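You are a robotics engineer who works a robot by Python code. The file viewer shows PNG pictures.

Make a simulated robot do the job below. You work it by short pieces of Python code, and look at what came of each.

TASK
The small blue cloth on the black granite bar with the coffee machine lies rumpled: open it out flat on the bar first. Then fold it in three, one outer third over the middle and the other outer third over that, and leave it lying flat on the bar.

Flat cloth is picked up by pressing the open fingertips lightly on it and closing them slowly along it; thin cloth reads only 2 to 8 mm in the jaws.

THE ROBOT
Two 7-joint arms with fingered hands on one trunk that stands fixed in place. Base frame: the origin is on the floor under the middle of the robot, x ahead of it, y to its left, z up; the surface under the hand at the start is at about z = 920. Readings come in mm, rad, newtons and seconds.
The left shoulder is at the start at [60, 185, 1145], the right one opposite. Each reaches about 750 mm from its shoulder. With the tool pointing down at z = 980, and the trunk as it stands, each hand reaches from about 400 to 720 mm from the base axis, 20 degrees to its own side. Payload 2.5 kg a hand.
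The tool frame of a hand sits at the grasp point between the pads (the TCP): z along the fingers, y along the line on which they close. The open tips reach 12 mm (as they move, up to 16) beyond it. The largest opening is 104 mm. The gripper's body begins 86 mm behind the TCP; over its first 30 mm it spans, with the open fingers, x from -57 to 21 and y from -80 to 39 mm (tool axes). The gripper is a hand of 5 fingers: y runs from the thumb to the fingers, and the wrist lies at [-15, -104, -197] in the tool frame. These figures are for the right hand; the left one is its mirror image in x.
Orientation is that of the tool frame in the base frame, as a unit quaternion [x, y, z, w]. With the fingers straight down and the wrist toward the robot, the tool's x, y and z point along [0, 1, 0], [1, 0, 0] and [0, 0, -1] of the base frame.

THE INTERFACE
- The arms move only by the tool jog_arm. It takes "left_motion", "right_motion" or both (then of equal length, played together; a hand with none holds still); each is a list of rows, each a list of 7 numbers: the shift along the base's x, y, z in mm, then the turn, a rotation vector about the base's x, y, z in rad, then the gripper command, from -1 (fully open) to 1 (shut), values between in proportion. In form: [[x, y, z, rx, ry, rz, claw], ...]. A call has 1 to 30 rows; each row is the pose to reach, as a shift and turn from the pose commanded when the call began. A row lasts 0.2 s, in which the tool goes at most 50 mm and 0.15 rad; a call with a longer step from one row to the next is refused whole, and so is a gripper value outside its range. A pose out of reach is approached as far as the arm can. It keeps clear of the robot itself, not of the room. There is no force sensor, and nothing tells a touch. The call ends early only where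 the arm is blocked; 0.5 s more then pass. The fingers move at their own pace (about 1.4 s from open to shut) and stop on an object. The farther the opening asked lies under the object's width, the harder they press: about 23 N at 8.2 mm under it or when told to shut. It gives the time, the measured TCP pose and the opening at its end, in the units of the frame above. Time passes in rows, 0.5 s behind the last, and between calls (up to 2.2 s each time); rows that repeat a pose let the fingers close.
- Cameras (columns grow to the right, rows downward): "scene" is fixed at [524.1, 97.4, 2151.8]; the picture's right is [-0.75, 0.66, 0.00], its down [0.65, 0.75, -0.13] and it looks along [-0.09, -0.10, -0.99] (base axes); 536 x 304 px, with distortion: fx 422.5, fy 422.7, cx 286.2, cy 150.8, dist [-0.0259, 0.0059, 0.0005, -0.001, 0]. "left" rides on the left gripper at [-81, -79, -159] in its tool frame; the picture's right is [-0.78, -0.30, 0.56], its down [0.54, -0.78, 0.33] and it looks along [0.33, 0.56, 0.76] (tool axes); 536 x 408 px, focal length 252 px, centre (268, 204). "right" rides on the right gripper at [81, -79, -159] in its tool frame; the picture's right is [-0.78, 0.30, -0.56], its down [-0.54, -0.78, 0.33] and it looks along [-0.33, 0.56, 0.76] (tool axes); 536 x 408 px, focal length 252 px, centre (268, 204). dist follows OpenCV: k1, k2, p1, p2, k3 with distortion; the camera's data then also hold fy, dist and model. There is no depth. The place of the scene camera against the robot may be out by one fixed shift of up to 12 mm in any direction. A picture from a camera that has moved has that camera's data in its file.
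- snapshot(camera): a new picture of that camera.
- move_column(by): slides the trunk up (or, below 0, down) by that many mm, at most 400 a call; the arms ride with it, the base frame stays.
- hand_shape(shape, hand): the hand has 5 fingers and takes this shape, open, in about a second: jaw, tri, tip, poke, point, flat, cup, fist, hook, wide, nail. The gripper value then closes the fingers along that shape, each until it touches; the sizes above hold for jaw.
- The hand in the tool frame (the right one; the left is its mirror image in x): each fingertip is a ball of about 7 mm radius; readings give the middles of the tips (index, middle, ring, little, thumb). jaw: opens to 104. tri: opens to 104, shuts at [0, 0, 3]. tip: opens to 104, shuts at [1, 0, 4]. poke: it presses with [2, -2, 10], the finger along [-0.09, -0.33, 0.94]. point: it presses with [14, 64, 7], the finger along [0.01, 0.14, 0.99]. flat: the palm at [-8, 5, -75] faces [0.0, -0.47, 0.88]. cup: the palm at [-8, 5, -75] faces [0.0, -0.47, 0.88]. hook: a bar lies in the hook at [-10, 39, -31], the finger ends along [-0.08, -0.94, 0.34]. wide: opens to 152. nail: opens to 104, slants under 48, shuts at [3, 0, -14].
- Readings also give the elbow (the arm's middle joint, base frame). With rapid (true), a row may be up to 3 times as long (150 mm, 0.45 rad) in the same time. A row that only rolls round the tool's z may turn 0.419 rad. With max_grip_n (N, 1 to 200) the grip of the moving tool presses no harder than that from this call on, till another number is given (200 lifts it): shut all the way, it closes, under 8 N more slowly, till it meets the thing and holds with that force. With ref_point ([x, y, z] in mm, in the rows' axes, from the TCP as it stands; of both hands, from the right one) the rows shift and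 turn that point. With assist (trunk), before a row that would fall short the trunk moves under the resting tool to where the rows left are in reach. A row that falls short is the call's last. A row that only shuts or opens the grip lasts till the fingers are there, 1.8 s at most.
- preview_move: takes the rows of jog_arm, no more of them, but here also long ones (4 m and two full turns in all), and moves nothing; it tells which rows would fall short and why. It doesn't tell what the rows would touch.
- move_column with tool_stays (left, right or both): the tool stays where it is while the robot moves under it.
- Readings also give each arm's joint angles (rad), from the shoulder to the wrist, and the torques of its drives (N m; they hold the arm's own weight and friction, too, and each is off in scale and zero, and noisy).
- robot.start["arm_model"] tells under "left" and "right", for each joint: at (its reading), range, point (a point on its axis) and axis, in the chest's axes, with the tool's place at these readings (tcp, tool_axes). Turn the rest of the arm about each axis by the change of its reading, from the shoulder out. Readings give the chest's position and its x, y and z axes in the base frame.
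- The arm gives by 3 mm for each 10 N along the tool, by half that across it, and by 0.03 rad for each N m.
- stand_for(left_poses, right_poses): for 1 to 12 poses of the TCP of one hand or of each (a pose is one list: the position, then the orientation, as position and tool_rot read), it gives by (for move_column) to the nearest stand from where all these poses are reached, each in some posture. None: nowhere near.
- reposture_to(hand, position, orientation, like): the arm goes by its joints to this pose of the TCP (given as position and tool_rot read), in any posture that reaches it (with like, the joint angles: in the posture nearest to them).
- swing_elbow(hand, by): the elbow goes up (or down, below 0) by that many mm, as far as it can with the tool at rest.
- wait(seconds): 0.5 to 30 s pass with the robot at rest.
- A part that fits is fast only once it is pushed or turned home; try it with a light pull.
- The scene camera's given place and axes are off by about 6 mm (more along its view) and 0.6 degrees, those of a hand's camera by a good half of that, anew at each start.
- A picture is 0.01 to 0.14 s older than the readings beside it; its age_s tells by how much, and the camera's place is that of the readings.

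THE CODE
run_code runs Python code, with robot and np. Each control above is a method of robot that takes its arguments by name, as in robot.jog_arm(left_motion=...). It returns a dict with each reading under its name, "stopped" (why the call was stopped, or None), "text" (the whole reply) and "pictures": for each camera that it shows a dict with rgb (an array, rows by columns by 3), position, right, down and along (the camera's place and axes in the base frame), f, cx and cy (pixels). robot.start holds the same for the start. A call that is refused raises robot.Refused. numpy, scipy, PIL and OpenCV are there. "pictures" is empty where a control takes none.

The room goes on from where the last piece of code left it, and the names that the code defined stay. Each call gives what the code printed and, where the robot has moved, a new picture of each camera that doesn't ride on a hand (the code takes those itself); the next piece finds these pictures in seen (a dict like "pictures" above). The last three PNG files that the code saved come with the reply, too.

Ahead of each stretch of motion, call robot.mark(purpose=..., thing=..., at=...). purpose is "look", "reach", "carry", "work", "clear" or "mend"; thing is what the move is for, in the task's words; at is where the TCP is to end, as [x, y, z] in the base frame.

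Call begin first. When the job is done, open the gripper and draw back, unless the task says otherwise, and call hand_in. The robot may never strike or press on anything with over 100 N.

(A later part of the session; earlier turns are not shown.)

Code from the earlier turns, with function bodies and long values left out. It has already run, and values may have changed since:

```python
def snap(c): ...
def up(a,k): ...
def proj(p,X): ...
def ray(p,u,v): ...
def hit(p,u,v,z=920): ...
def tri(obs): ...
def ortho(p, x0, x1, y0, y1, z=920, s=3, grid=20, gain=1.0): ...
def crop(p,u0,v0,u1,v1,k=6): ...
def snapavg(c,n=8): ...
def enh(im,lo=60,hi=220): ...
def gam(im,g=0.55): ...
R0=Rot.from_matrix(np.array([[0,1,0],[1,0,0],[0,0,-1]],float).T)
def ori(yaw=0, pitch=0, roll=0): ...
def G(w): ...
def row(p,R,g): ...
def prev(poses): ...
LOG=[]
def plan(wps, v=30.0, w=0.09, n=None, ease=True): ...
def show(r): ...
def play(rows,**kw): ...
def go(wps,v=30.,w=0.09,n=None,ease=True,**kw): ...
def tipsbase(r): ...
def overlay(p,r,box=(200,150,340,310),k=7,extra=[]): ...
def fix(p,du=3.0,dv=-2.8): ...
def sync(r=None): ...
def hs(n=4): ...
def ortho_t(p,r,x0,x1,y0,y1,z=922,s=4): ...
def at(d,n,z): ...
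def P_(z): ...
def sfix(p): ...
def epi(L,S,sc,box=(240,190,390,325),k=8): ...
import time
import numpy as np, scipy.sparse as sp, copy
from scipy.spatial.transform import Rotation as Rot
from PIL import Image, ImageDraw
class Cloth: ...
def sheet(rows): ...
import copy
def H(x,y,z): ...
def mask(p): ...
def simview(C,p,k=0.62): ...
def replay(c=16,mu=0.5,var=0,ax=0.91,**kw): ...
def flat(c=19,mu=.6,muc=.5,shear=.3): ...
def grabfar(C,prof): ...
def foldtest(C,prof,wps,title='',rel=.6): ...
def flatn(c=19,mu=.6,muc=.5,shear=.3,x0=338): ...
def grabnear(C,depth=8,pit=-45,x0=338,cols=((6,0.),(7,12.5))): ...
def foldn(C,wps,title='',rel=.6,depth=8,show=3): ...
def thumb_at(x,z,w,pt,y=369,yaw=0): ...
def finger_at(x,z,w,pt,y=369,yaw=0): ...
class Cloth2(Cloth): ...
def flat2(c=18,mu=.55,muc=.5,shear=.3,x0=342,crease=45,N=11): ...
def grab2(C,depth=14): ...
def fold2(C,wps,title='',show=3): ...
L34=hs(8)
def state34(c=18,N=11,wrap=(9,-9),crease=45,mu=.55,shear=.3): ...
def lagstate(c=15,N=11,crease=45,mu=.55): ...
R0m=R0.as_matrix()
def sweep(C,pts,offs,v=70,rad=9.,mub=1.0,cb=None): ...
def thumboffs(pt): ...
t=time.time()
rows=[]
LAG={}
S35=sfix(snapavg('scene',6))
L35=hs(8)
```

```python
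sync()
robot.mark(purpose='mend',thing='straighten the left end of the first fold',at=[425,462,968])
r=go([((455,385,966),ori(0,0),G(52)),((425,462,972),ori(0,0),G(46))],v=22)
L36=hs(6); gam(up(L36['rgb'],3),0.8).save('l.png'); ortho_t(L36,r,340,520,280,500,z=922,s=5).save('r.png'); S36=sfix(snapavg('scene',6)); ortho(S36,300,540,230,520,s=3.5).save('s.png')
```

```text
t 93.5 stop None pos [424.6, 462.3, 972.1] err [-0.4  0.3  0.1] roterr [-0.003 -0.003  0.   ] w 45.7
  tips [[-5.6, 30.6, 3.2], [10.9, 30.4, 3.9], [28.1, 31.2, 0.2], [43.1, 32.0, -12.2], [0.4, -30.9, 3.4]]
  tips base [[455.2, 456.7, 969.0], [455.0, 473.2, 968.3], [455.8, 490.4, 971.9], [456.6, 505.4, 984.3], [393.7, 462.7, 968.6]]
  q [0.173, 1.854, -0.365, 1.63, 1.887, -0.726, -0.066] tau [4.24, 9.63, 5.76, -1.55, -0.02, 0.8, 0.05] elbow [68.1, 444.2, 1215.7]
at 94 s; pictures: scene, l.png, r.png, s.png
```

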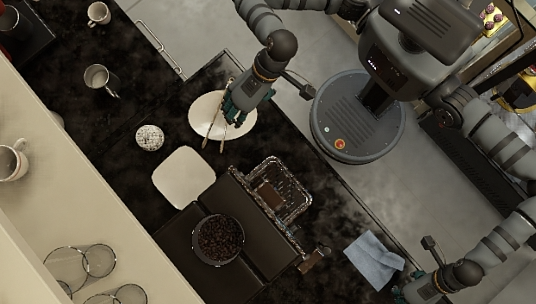

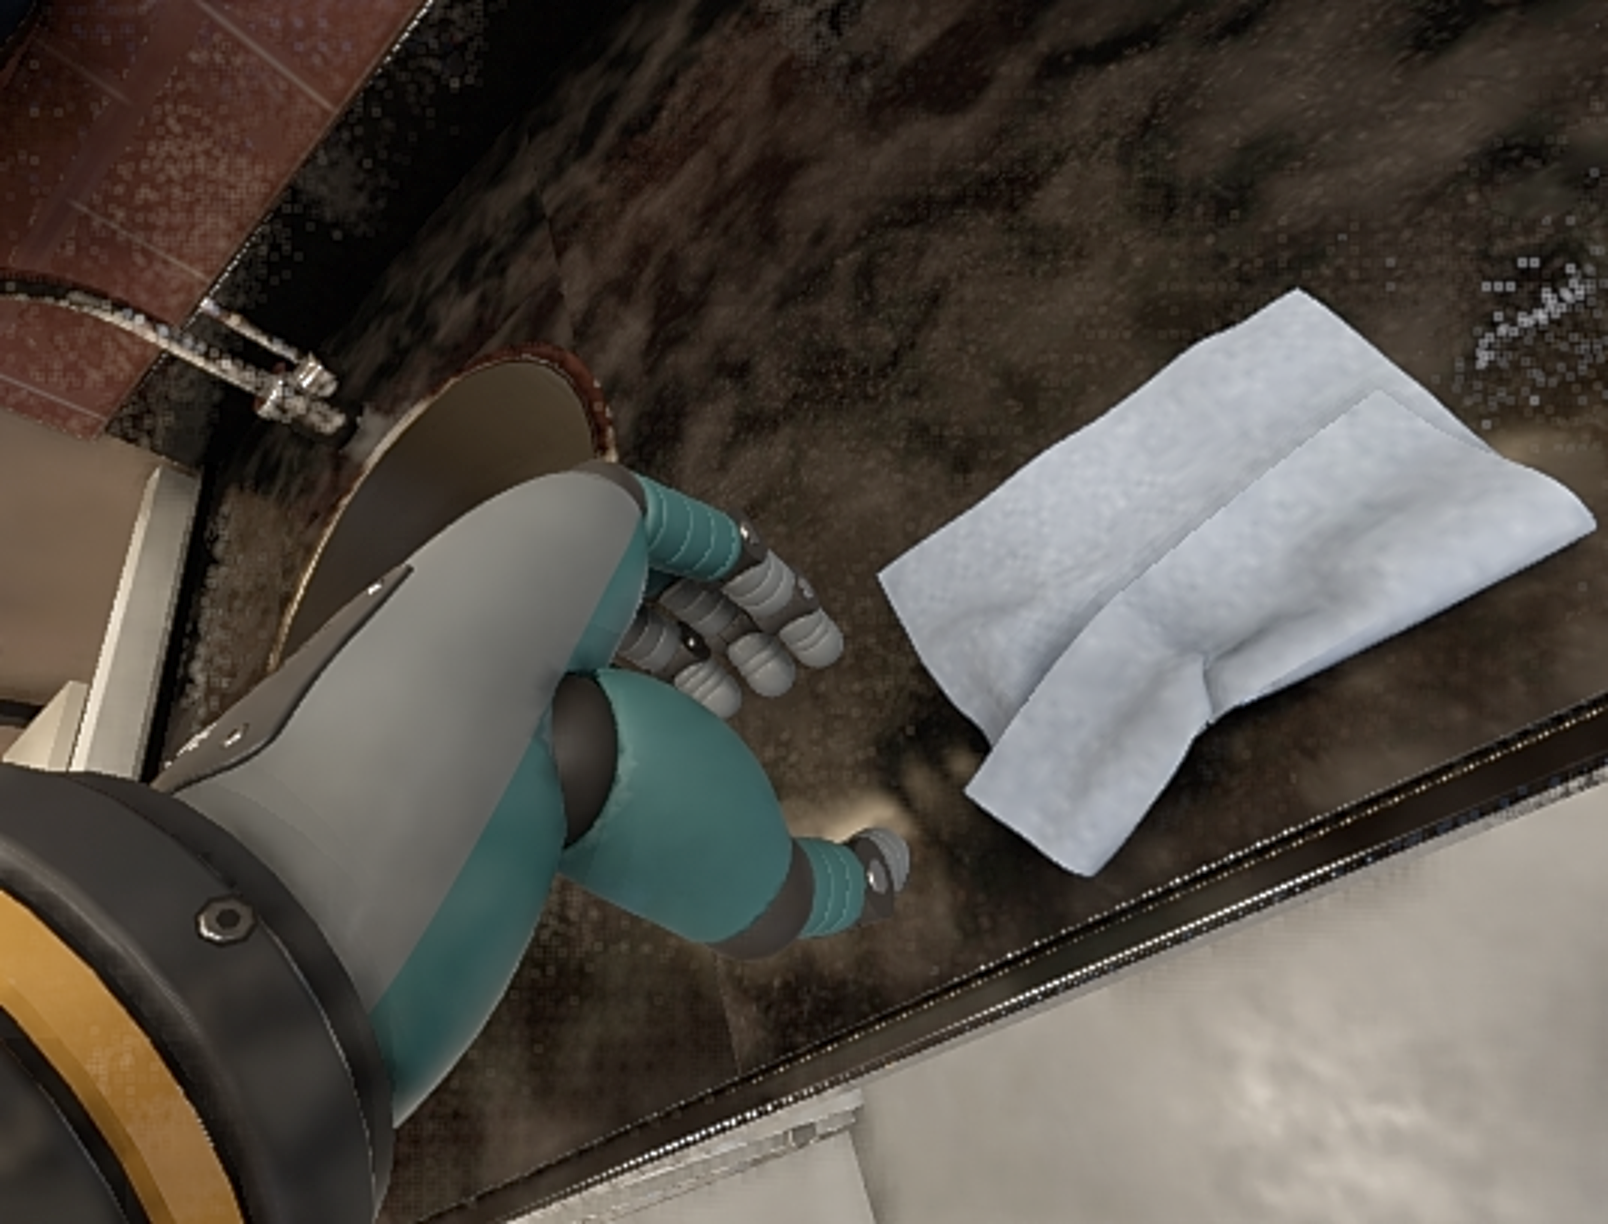

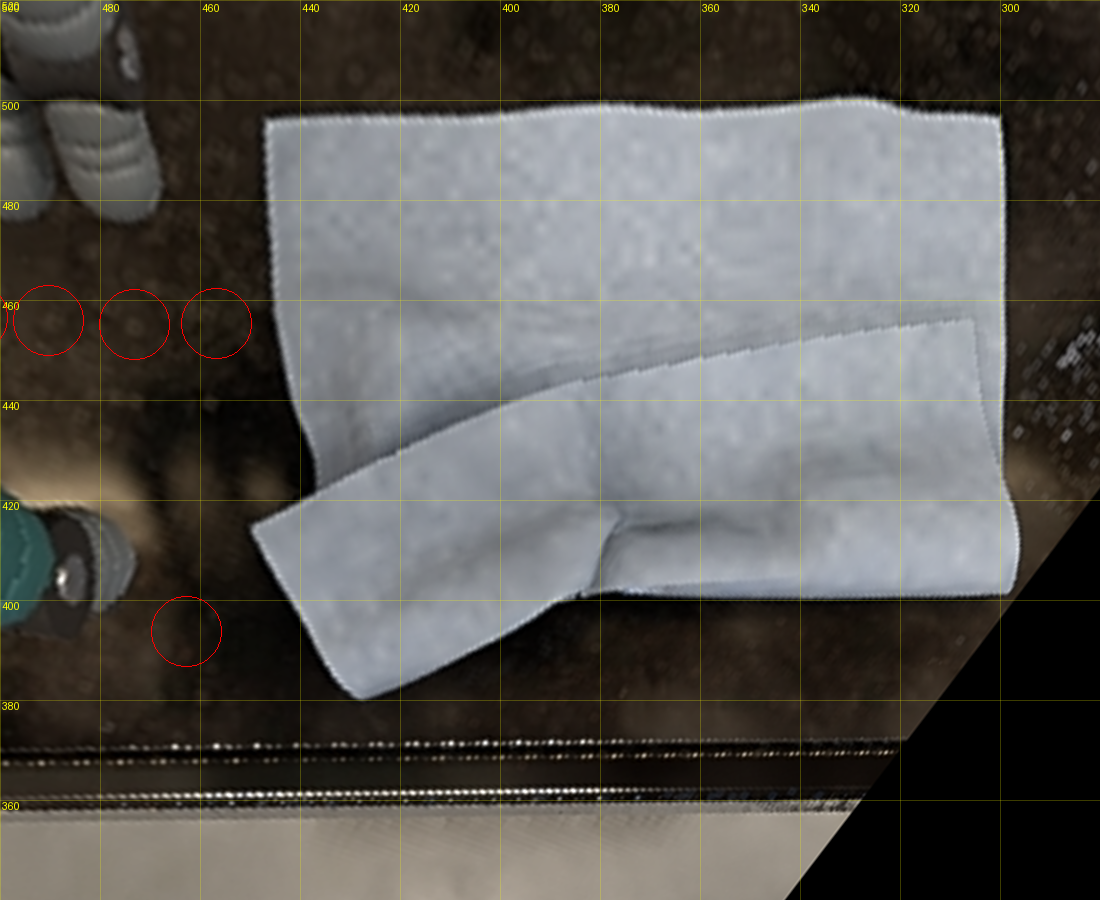

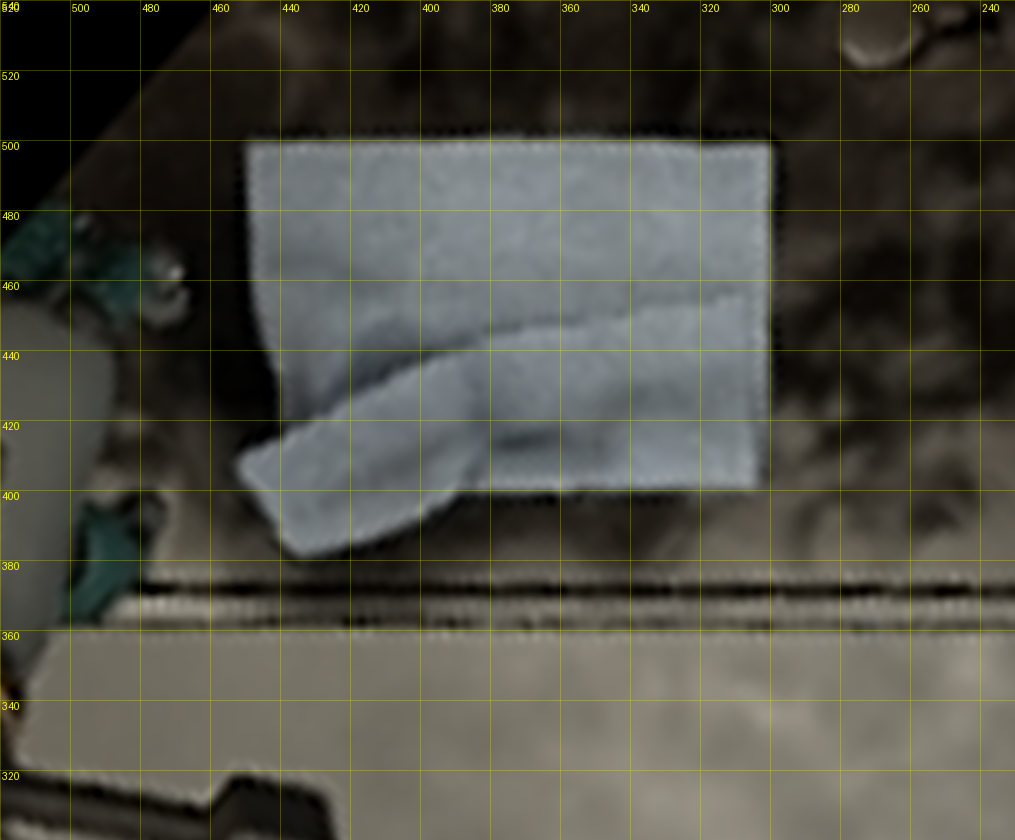

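```python
import inspect
L37=hs(6); S37=sfix(snapavg('scene',6))
print(L37['position'],L35['position'],L36['position'])
up(L37['rgb'],2).save('l.png')
up(L35['rgb'],2).save('r.png')
ortho(S37,340,540,260,500,z=922,s=4).save('s.png')
```

```text
[ 346.9  382.4 1131.6] [ 372.4  286.7 1097. ] [ 346.9  382.4 1131.6]
at 94 s; pictures: l.png, r.png, s.png
```

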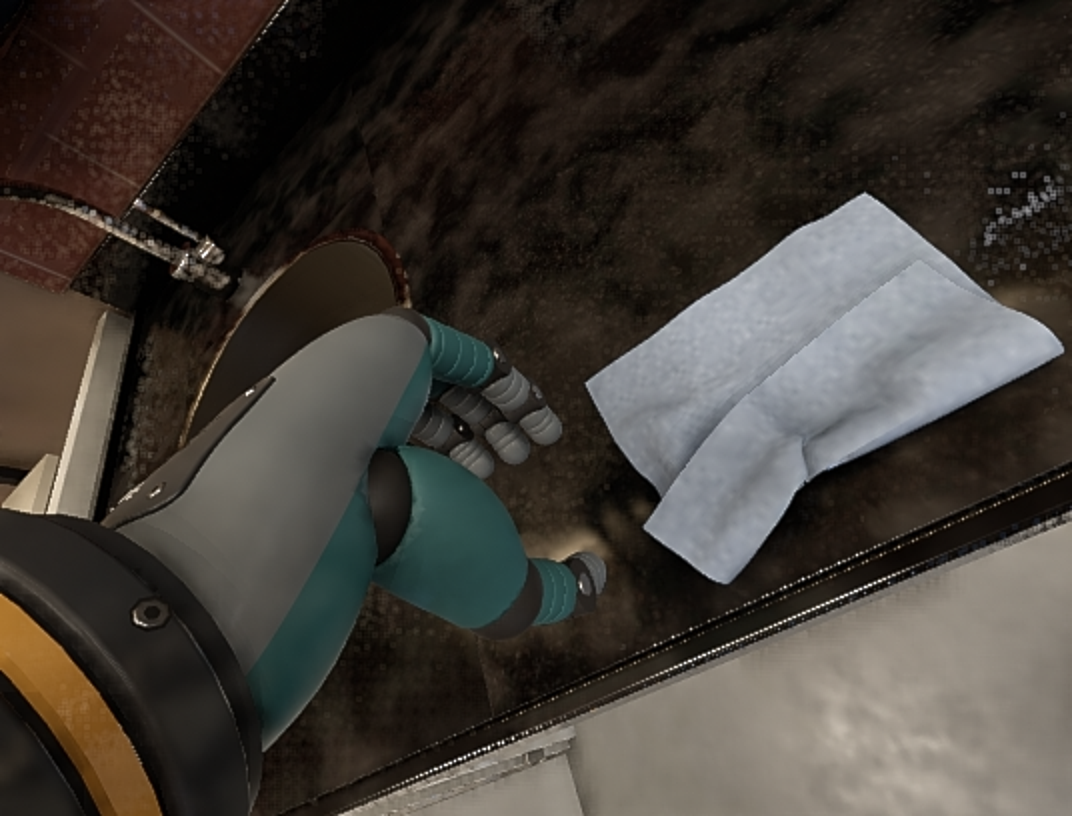

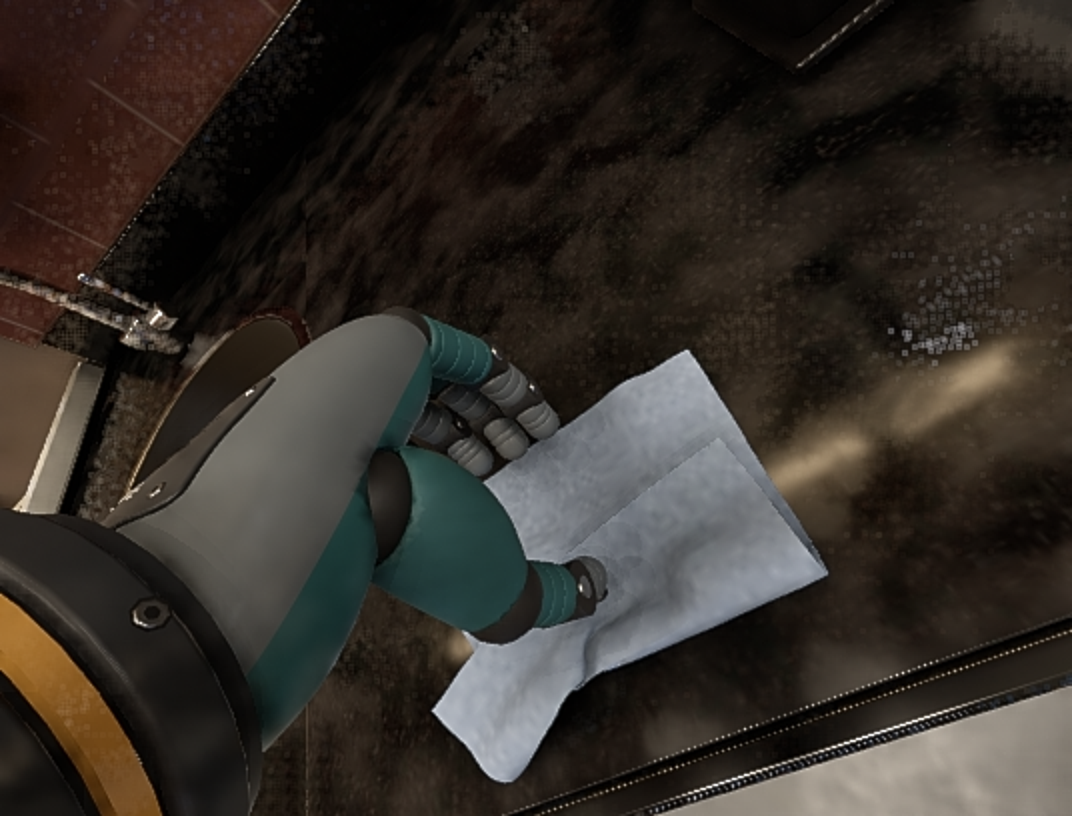

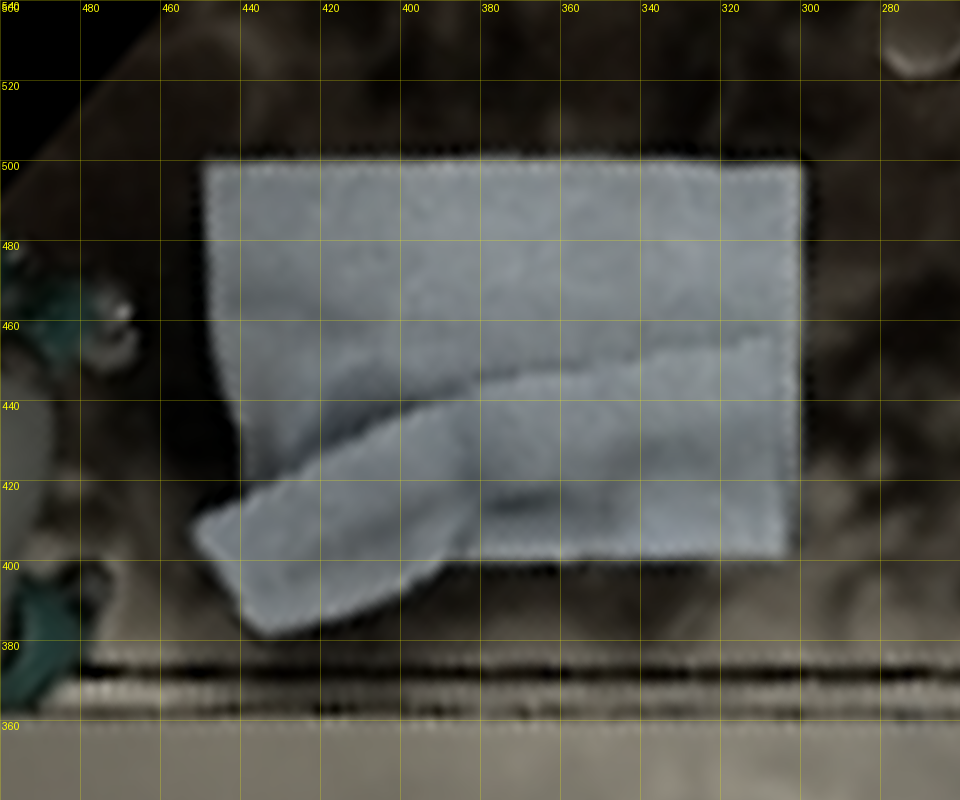

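```python
pts={'flapL':((644,527),(432,711)),'foldL':((725,583),(505,781)),'flapR':((920,261),(719,437)),'foldR':((1063,348),(828,573)),'farR':((865,193),(688,350)),'kink':((806,482),(578,689)),'kink2':((803,437),(590,628))}
for k,(a,b) in pts.items():
    X,e=tri([(L37,a[0]/2-.5,a[1]/2-.5),(L35,b[0]/2-.5,b[1]/2-.5)])
    print(k,np.round(X,1),e, np.round(hit(L37,a[0]/2-.5,a[1]/2-.5,X[2]),1))
enh(crop(L37,280,85,536,305,4),90,220).save('l.png')
enh(crop(L35,200,165,430,400,4),90,220).save('r.png')
print(tipsbase(LOG[-1]))
```

```text
flapL [407.7 442.9 942. ] [array([0.3, 0.5]), array([-0.2, -0.6])] [408.1 443.  942. ]
foldL [380.  427.8 926.3] [array([0.2, 0.2]), array([-0.1, -0.3])] [380.1 427.8 926.3]
flapR [455.8 305.3 920.9] [array([0.2, 0.2]), array([-0.2, -0.3])] [456.1 305.2 920.9]
foldR [401.2 298.4 924. ] [array([1.7, 1. ]), array([-1.4, -1.5])] [402.2 298.5 924. ]
farR [498.8 298.5 917.2] [array([0.5, 0.7]), array([-0.5, -0.7])] [499.8 298.3 917.2]
kink [397.  383.8 934.8] [array([0.9, 0.9]), array([-0.7, -1.2])] [397.8 383.9 934.8]
kink2 [413.9 375.9 928.6] [array([0.6, 0.7]), array([-0.5, -0.8])] [414.5 376.  928.6]
[[455.20890745 456.69109255 969.00242972]
 [455.01095446 473.18904554 968.25519365]
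 [455.80055336 490.39944664 971.90877101]
 [456.56553253 505.43446747 984.26850221]
 [393.7097433  462.6902567  968.61148442]]
at 94 s; pictures: l.png, r.png
```

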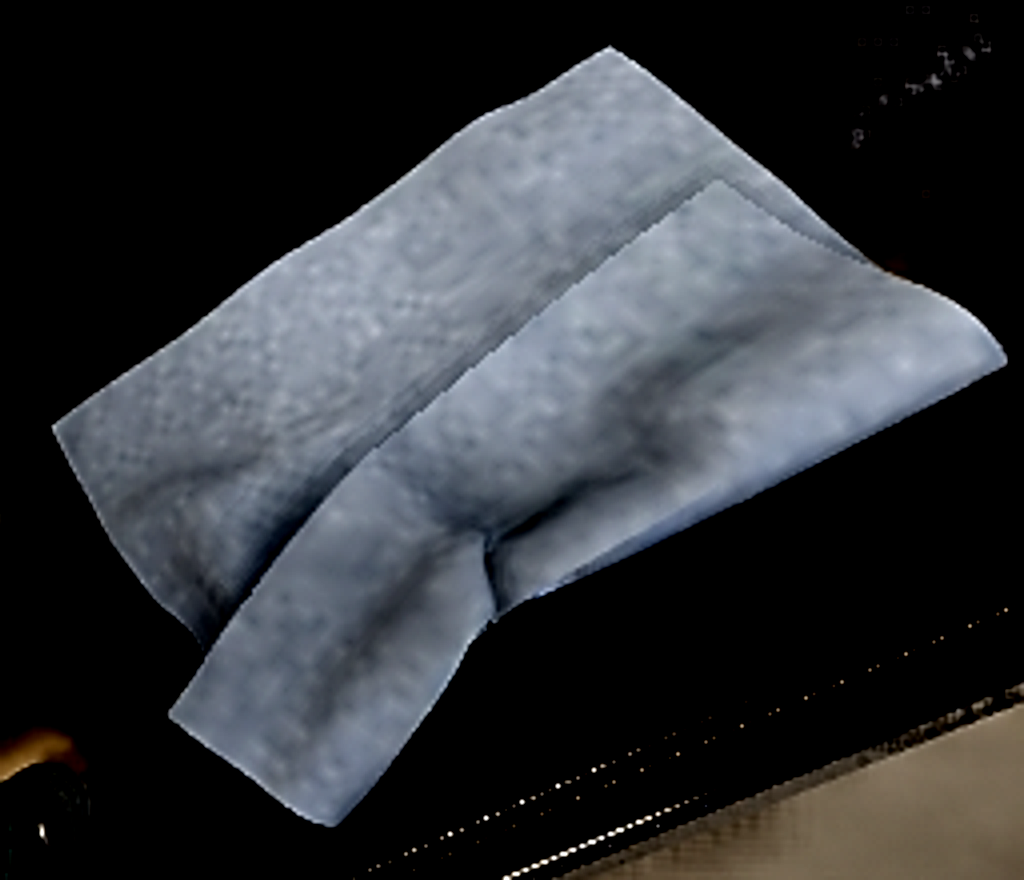

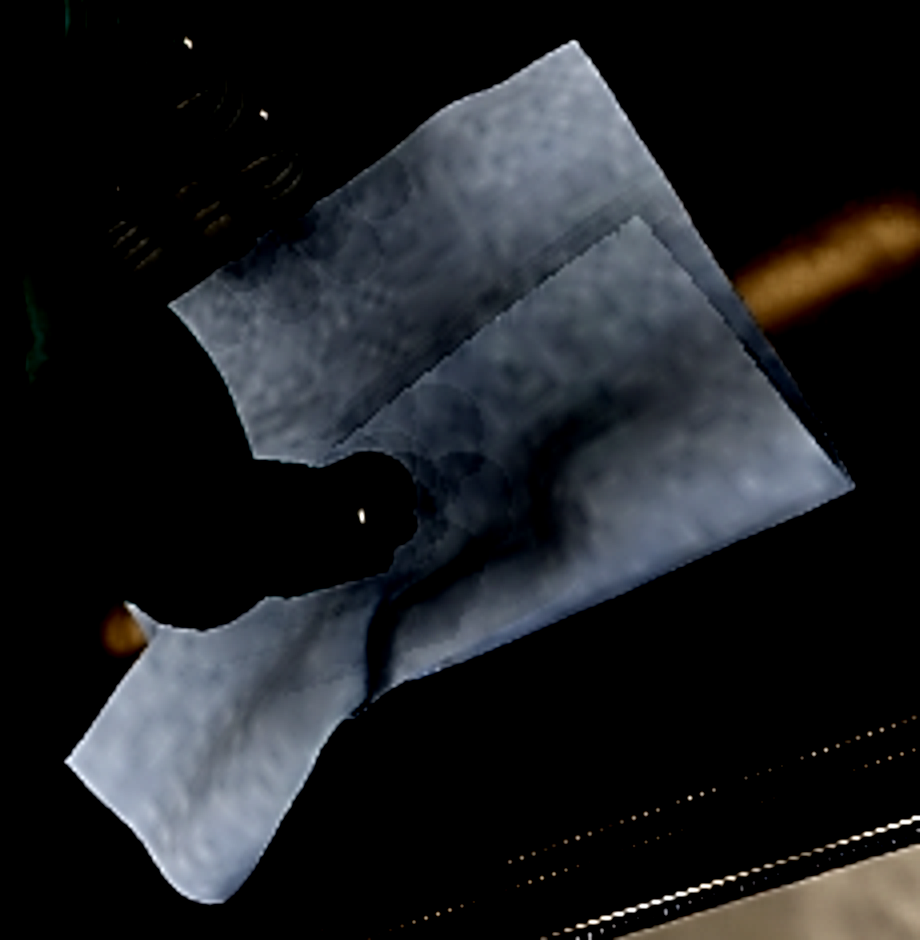

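```python
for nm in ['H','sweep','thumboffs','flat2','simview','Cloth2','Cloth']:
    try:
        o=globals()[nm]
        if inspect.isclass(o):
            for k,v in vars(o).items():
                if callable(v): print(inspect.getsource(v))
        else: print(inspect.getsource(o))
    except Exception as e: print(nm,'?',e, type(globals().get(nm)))
r=LOG[-1]; print({k:(np.round(v,2) if k.startswith('left') else '') for k,v in r.items() if k.startswith('left')})
print([ (j['range']) for j in robot.start['arm_model']['left']['joints']] if 'joints' in robot.start['arm_model']['left'] else robot.start['arm_model']['left'])
for yaw,pt in [(25,25),(25,35),(10,35),(0,35),(30,45)]:
    print(yaw,pt); prev([((412,432,936),ori(yaw,pt)),((448,432,936),ori(0,pt))])
```

```text
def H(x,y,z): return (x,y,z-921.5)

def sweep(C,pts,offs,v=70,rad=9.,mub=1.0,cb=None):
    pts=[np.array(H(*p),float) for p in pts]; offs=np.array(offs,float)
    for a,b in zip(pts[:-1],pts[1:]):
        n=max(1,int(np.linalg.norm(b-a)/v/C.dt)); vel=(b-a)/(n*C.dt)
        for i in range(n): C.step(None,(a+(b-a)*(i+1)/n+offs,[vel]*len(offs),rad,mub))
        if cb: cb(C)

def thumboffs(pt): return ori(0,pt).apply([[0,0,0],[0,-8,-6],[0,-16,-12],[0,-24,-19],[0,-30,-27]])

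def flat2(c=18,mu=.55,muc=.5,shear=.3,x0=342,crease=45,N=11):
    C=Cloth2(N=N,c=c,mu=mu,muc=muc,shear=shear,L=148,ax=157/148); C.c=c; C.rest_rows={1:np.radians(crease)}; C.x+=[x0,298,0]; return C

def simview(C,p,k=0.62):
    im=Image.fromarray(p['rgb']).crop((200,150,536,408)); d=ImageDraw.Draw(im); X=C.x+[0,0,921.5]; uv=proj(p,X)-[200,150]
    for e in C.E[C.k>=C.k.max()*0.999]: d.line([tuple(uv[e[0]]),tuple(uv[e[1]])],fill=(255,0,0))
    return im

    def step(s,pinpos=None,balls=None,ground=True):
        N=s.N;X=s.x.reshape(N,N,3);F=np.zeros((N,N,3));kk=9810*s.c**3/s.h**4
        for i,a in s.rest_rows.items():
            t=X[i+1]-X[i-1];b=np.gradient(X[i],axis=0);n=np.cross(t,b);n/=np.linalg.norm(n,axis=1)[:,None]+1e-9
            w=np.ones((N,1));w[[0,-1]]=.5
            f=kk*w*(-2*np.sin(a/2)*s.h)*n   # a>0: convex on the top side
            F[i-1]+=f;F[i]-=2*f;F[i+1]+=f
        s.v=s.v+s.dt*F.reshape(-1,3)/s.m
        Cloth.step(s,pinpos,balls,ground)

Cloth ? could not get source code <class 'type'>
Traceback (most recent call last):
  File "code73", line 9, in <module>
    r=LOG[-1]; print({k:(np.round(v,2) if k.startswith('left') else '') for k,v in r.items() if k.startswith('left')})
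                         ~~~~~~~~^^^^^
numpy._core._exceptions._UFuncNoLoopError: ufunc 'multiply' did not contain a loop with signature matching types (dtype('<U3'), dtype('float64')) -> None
at 94 s; pictures: none, as the robot has not moved
```

```python
r=LOG[-1]; print(r['text'])
print(robot.start['arm_model']['left'])
for yaw,pt in [(25,25),(25,35),(10,35),(0,35),(30,45)]:
    print(yaw,pt); prev([((412,432,936),ori(yaw,pt)),((448,432,936),ori(0,pt))])
```

```text
time_s: 93.5
left_position: [424.6, 462.3, 972.1]
left_tool_rot: [0.707, 0.707, 0.0, 0.002]
left_gripper_width: 45.7
left_shape: jaw
left_fingertips: [[-5.6, 30.6, 3.2], [10.9, 30.4, 3.9], [28.1, 31.2, 0.2], [43.1, 32.0, -12.2], [0.4, -30.9, 3.4]]
left_joint angles: [0.173, 1.854, -0.365, 1.63, 1.887, -0.726, -0.066]
left_joint torques: [4.24, 9.63, 5.76, -1.55, -0.02, 0.8, 0.05]
left_elbow: [68.1, 444.2, 1215.7]
right_position: [437.4, -130.3, 1151.6]
right_tool_rot: [0.707, 0.707, -0.001, -0.001]
right_gripper_width: 103.7
right_shape: jaw
right_fingertips: [[6.0, 58.1, 3.7], [-11.4, 58.4, 4.4], [-28.0, 59.1, -0.4], [-43.2, 57.1, -19.0], [-0.2, -58.3, 2.1]]
right_joint angles: [1.796, 0.709, -1.023, 1.888, -1.803, 1.909, -2.089]
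right_joint torques: [7.62, -0.33, 3.46, -0.88, -0.71, -0.46, -0.03]
right_elbow: [268.5, -349.7, 1205.2]
left joints allow a turn about the tool's z of: [1.396, -2.793]
trunk travel left (down, up): [-700.0, 150.0]
chest position: [4.0, 1.2, 1145.1]
chest axes: [[1.0, 0.0, -0.003], [0.0, 1.0, -0.0015], [0.003, 0.0015, 1.0]]
{'at': [2.03366, 0.81542, -1.07233, 1.74899, 1.50447, -1.94849, 0.89047], 'range': [[-1.15192, 2.96706], [-0.40143, 2.56563], [-2.56563, 2.56563], [0.03491, 2.51327], [-2.86234, 2.86234], [-2.00713, 2.00713], [-3.00197, 3.00197]], 'point': [[55.8, 124.5, 0.2], [55.8, 184.7, 0.2], [105.4, 243.7, 25.2], [228.3, 369.2, 97.8], [261.3, 322.5, 159.3], [303.2, 197.3, 271.8], [336.6, 197.3, 228.1]], 'axis': [[0.0, -1.0, -0.0003], [-0.4498, -0.0002, 0.8931], [-0.6123, -0.7279, -0.3086], [0.7059, -0.3277, -0.628], [-0.2418, 0.7218, -0.6485], [-0.6175, -0.63, -0.471], [-0.6065, 0.0001, 0.7951]], 'slides': [False, False, False, False, False, False, False], 'tcp': [408.9, 182.3, 75.2], 'tool_axes': [[-0.0009, 1.0, -0.0008], [1.0, 0.0009, 0.0059], [0.0059, -0.0008, -1.0]]}
25 25
every row is in reach
left fingertips at the last pose, as now bent (base frame): [[474.0, 427.0, 921.0], [473.0, 444.0, 921.0], [476.0, 461.0, 924.0], [482.0, 476.0, 935.0], [419.0, 433.0, 948.0]]
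25 35
every row is in reach
left fingertips at the last pose, as now bent (base frame): [[470.0, 427.0, 917.0], [470.0, 444.0, 917.0], [473.0, 461.0, 920.0], [481.0, 476.0, 929.0], [421.0, 433.0, 953.0]]
10 35
every row is in reach
left fingertips at the last pose, as now bent (base frame): [[470.0, 427.0, 917.0], [470.0, 444.0, 917.0], [473.0, 461.0, 920.0], [481.0, 476.0, 929.0], [421.0, 433.0, 953.0]]
0 35
every row is in reach
left fingertips at the last pose, as now bent (base frame): [[470.0, 427.0, 917.0], [470.0, 444.0, 917.0], [473.0, 461.0, 920.0], [481.0, 476.0, 929.0], [421.0, 433.0, 953.0]]
30 45
every row is in reach
left fingertips at the last pose, as now bent (base frame): [[466.0, 427.0, 913.0], [466.0, 444.0, 913.0], [470.0, 461.0, 915.0], [479.0, 476.0, 923.0], [424.0, 433.0, 957.0]]
at 94 s; pictures: scene
```

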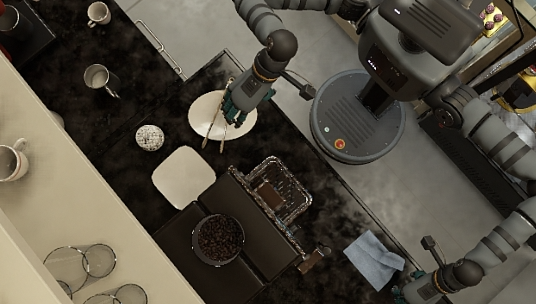

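```python
r=LOG[-1]
overlay(L37,r,box=(170,130,330,330),k=5).save('l.png')
Rm=Rot.from_quat(r['left_tool_rot']); P=np.array(r['left_position'])
def toolplane(p,u,v,xt):
    o=Rm.inv().apply(p['position']-P); d=Rm.inv().apply(ray(p,u,v)); return o+d*(xt-o[0])/d[0]
for nm,(u,v),xt in [('tip',(541,427),-5.6),('a',(525,405),-6.5),('b',(503,378),-7.5),('c',(478,362),-9),('d',(430,338),-11),('th',(586,577),0),('th2',(555,592),0),('th3',(520,595),0)]:
    print(nm,np.round(toolplane(L37,u/2-.5,v/2-.5,xt),1))
```

```text
tip [-5.6 30.5  1. ]
a [-6.5 37.6 -8.1]
b [ -7.5  45.2 -20.7]
c [ -9.   43.3 -38.1]
d [-11.   37.2 -65.6]
th [  0.  -30.6   5.3]
th2 [ -0.  -37.2 -19. ]
th3 [  0.  -39.  -38.2]
at 94 s; pictures: l.png
```

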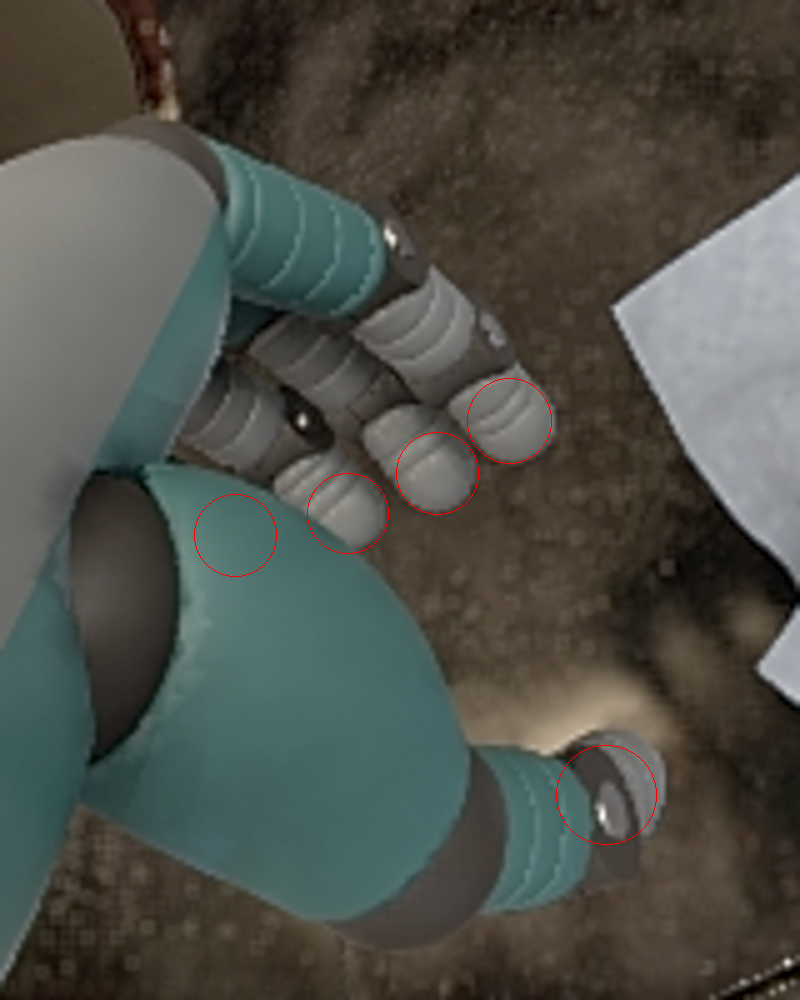

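```python
a=enh(ortho(L37,370,510,370,470,z=922,s=6,grid=10),70,220); b=enh(ortho(S37,370,510,370,470,z=922,s=6,grid=10),50,160)
W=Image.new('RGB',(a.width*2,a.height)); W.paste(a,(0,0)); W.paste(b,(a.width,0)); W.save('l.png')
a=enh(ortho(L35,370,510,370,470,z=922,s=6,grid=10),70,220); a.save('r.png')
```

```text
at 94 s; pictures: l.png, r.png
```

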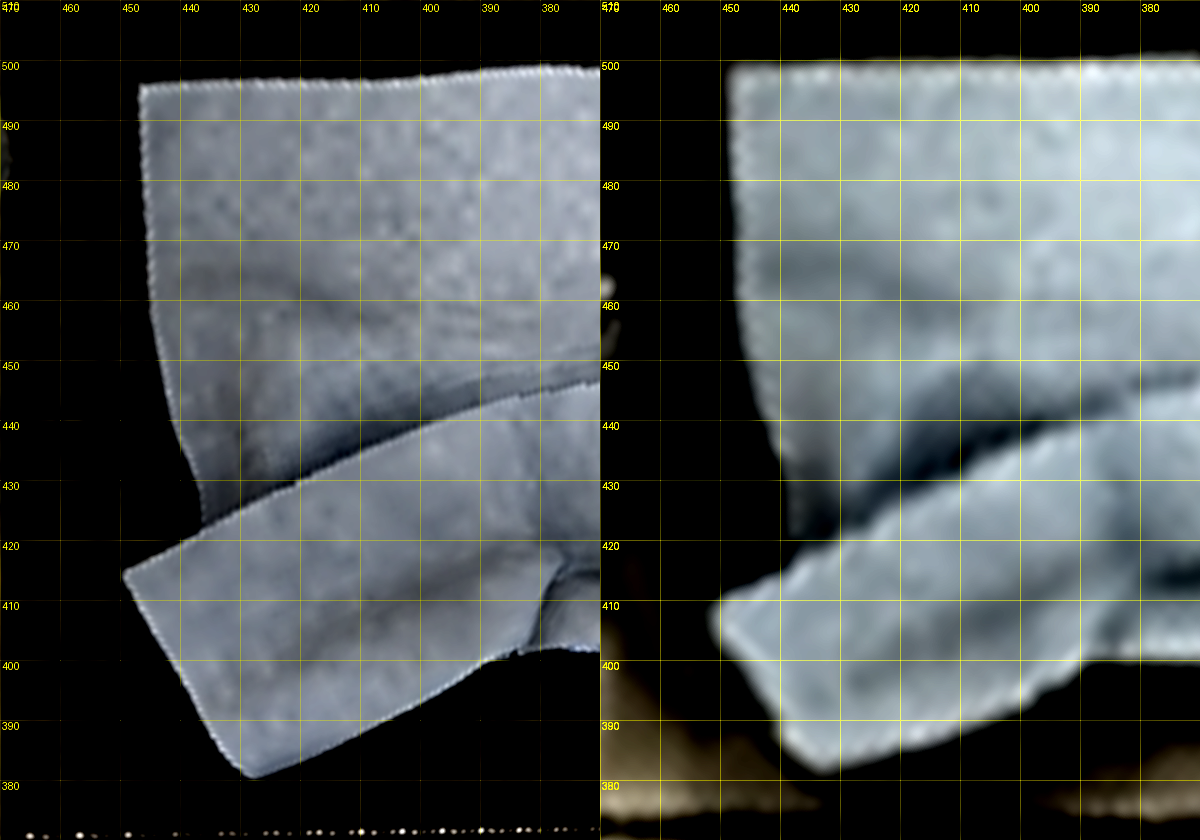

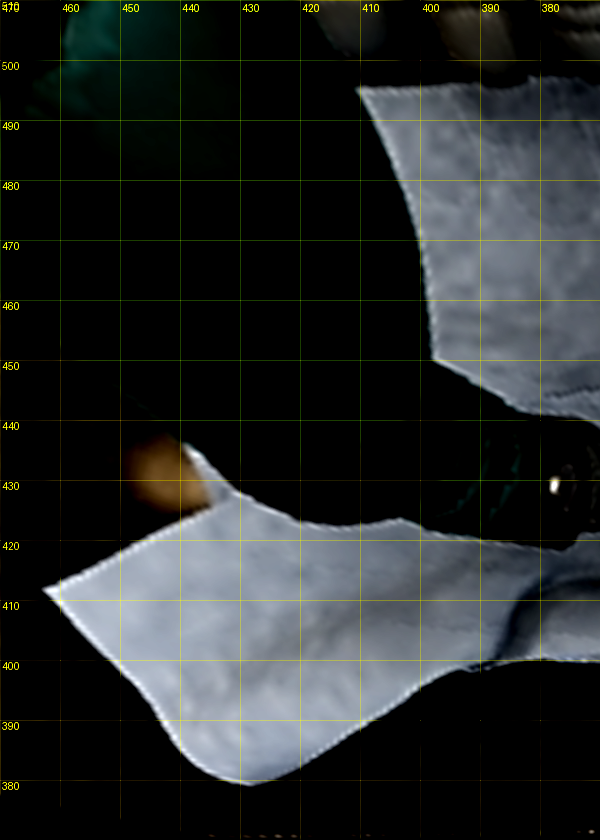

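```python
robot.mark(purpose='mend',thing="blue cloth: the first flap's skew left corner",at=[405,426,938])
w1=finger_at(436,941,32,27,y=437,yaw=18); w2=finger_at(429,931,30,30,y=434.5,yaw=20)
r=go([w1,w2],v=18,w=0.11)
print(np.round(tipsbase(r),1))
L38=hs(4); overlay(L38,r,box=(180,140,380,330),k=5).save('l.png'); ortho_t(L38,r,370,510,360,480,z=925,s=6).save('r.png')
```

```text
t 95.5 stop None pos [413.2, 429.5, 946.8] err [0.3 0.9 1.5] roterr [ 0.004 -0.001  0.002] w 29.6
  tips [[-6.6, 21.4, 3.7], [11.0, 22.3, 4.2], [27.8, 23.3, -0.5], [43.3, 24.4, -12.0], [-0.3, -21.8, 2.8]]
  tips base [[431.2, 429.1, 932.9], [425.6, 445.8, 932.1], [422.8, 462.7, 935.7], [423.8, 479.5, 945.2], [394.2, 422.2, 955.2]]
  q [-0.681, 2.161, 0.218, 1.333, 2.136, -1.084, 0.284] tau [7.23, 6.43, 4.3, -3.07, 0.03, 0.14, -0.07] elbow [172.4, 406.4, 1252.8]
[[431.2 429.1 932.9]
 [425.6 445.8 932.1]
 [422.8 462.7 935.7]
 [423.8 479.5 945.2]
 [394.2 422.2 955.2]]
at 95 s; pictures: scene, l.png, r.png
```

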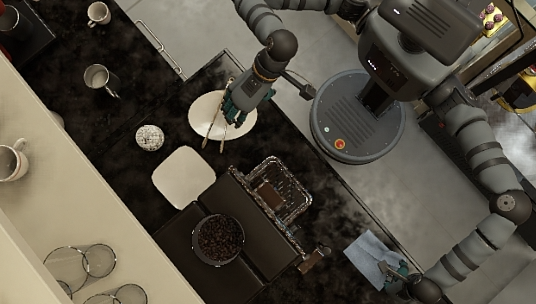

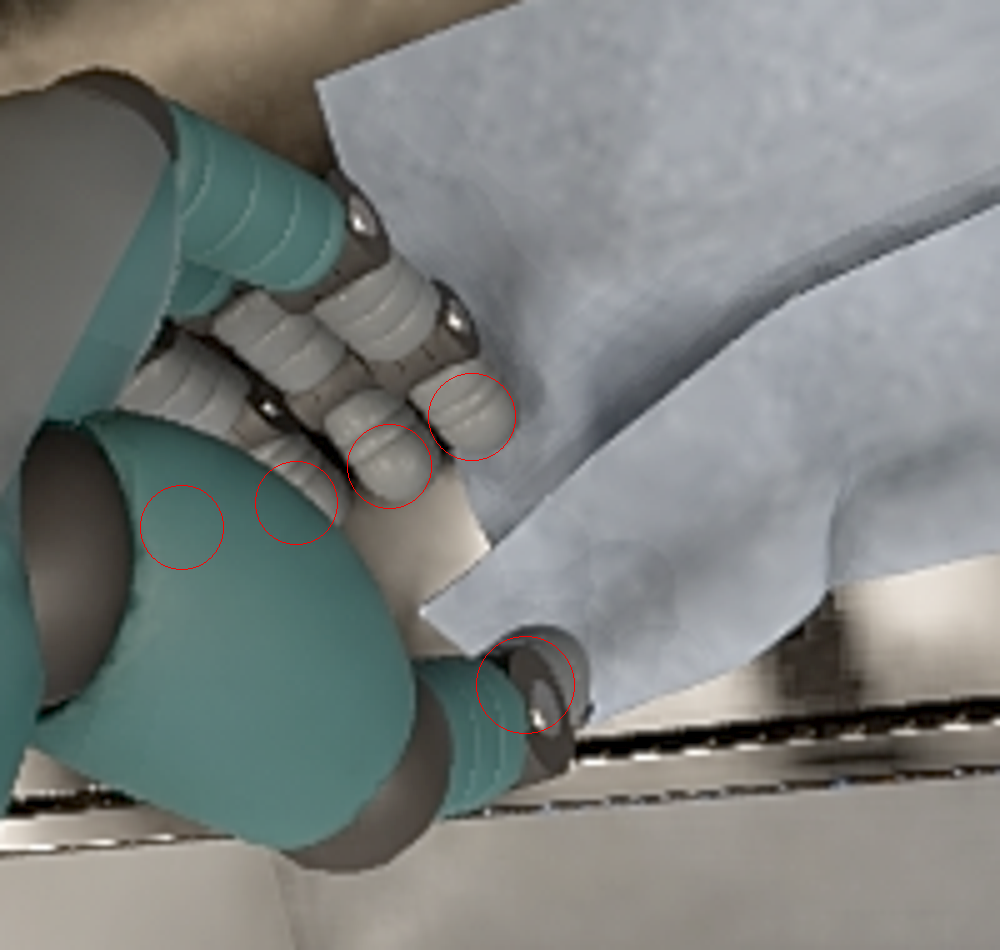

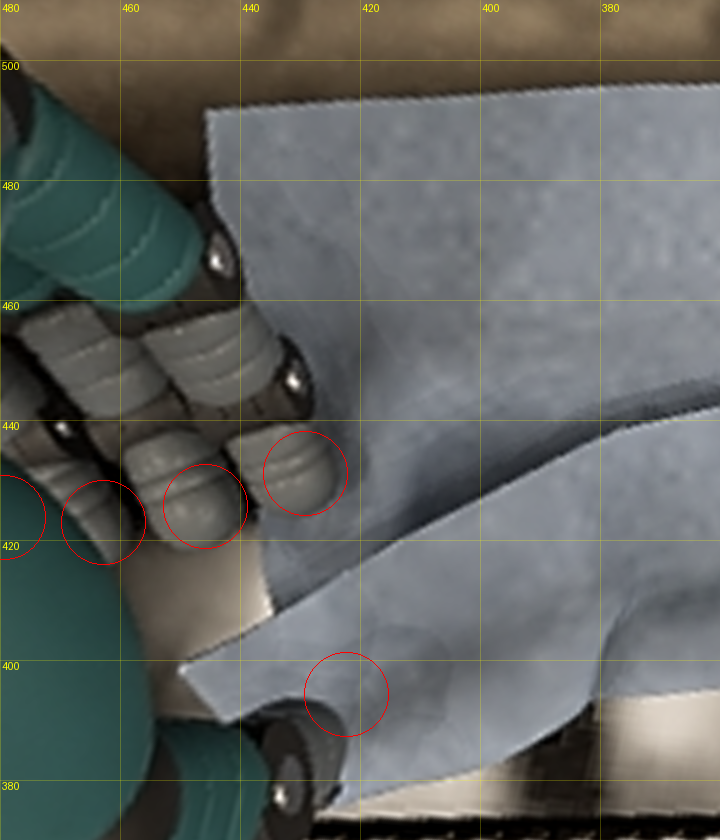

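```python
r=go([finger_at(421,929.5,29,30,y=431.5,yaw=20),finger_at(407,929.5,24,30,y=427.5,yaw=20)],v=8,w=0.11)
L39=hs(4); overlay(L39,r,box=(180,140,380,330),k=5).save('l.png'); ortho_t(L39,r,370,510,360,480,z=925,s=6).save('r.png')
```

```text
t 96.7 stop None pos [394.5, 422.4, 943.2] err [ 1.2 -0.1  0.9] roterr [ 0.002 -0.002  0.002] w 23.9
  tips [[-6.3, 17.7, 4.1], [12.3, 18.7, 4.4], [26.7, 16.8, 0.1], [42.5, 19.2, -12.2], [-0.5, -18.3, 2.6]]
  tips base [[409.2, 421.1, 930.8], [403.4, 438.8, 930.1], [398.9, 452.5, 934.8], [401.2, 470.1, 944.3], [378.6, 416.0, 950.1]]
  q [-0.567, 2.114, 0.145, 1.456, 2.07, -1.068, 0.344] tau [6.97, 6.79, 4.16, -2.73, 0.0, 0.12, -0.08] elbow [151.1, 416.7, 1255.7]
at 97 s; pictures: scene, l.png, r.png
```

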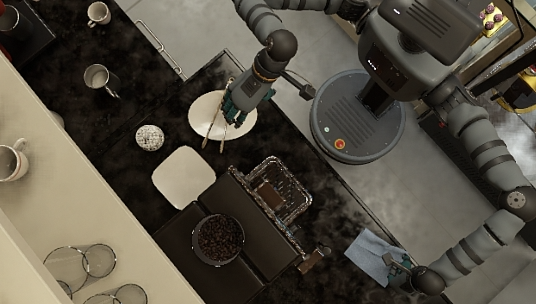

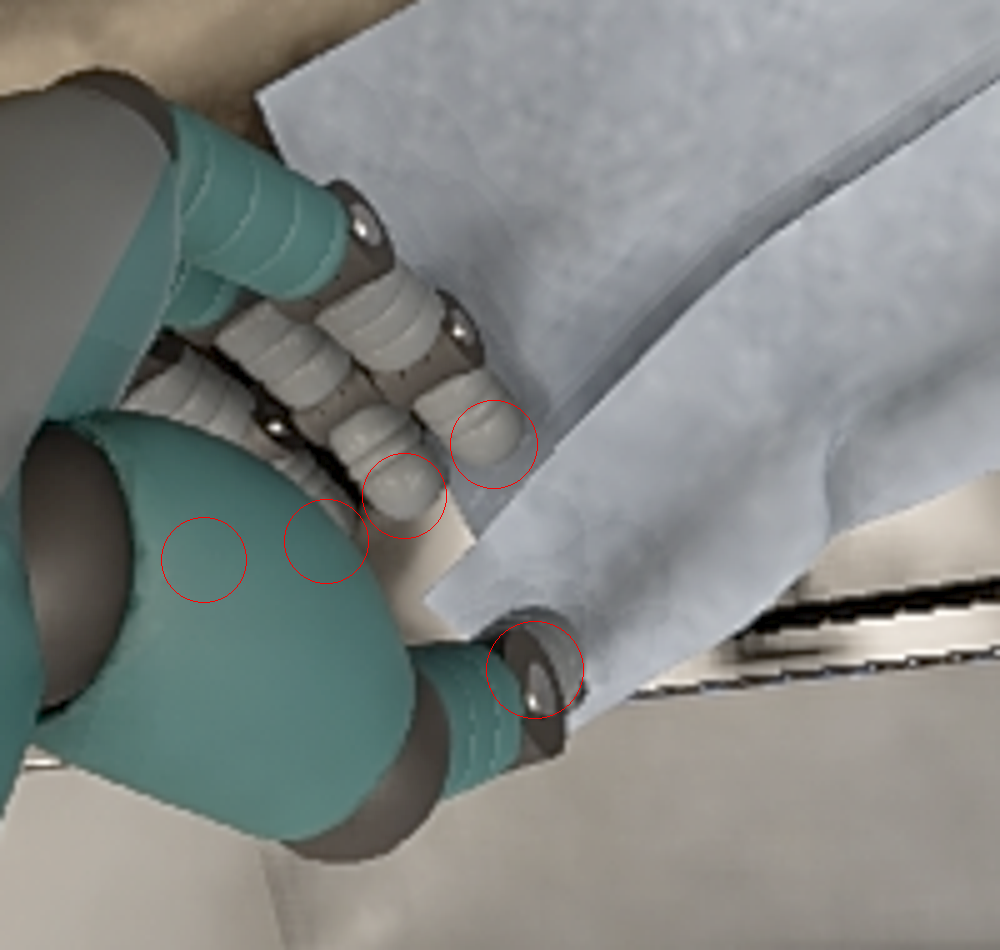

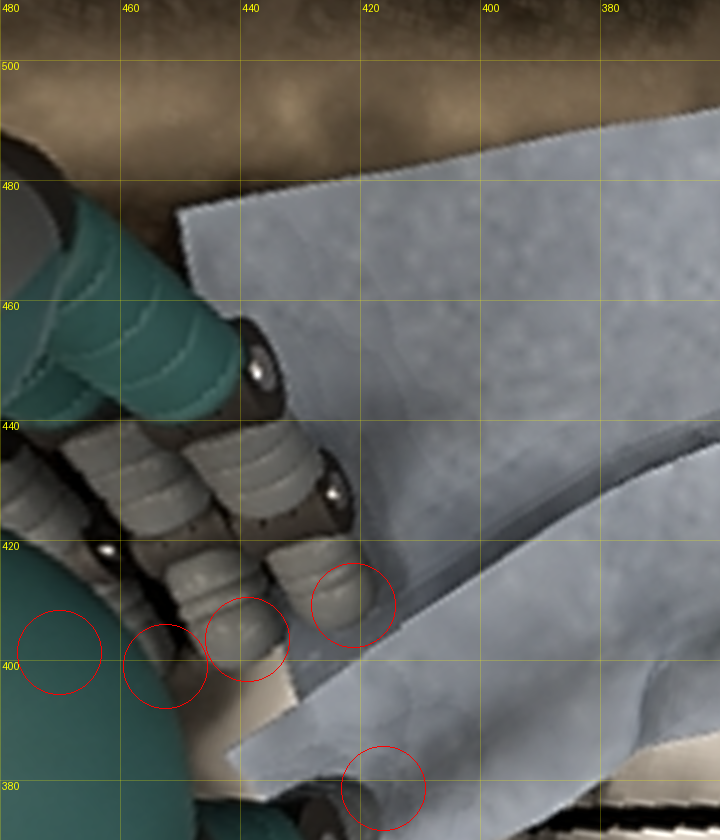

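```python
S39=sfix(snapavg('scene',6))
print(L39['position'])
enh(ortho(L39,340,520,270,480,z=922,s=5,grid=10),40,220).save('l.png')
enh(ortho(S39,340,520,270,480,z=922,s=5,grid=10),30,170).save('s.png')
```

```text
[ 435.7  351.6 1118.7]
at 97 s; pictures: l.png, s.png
```

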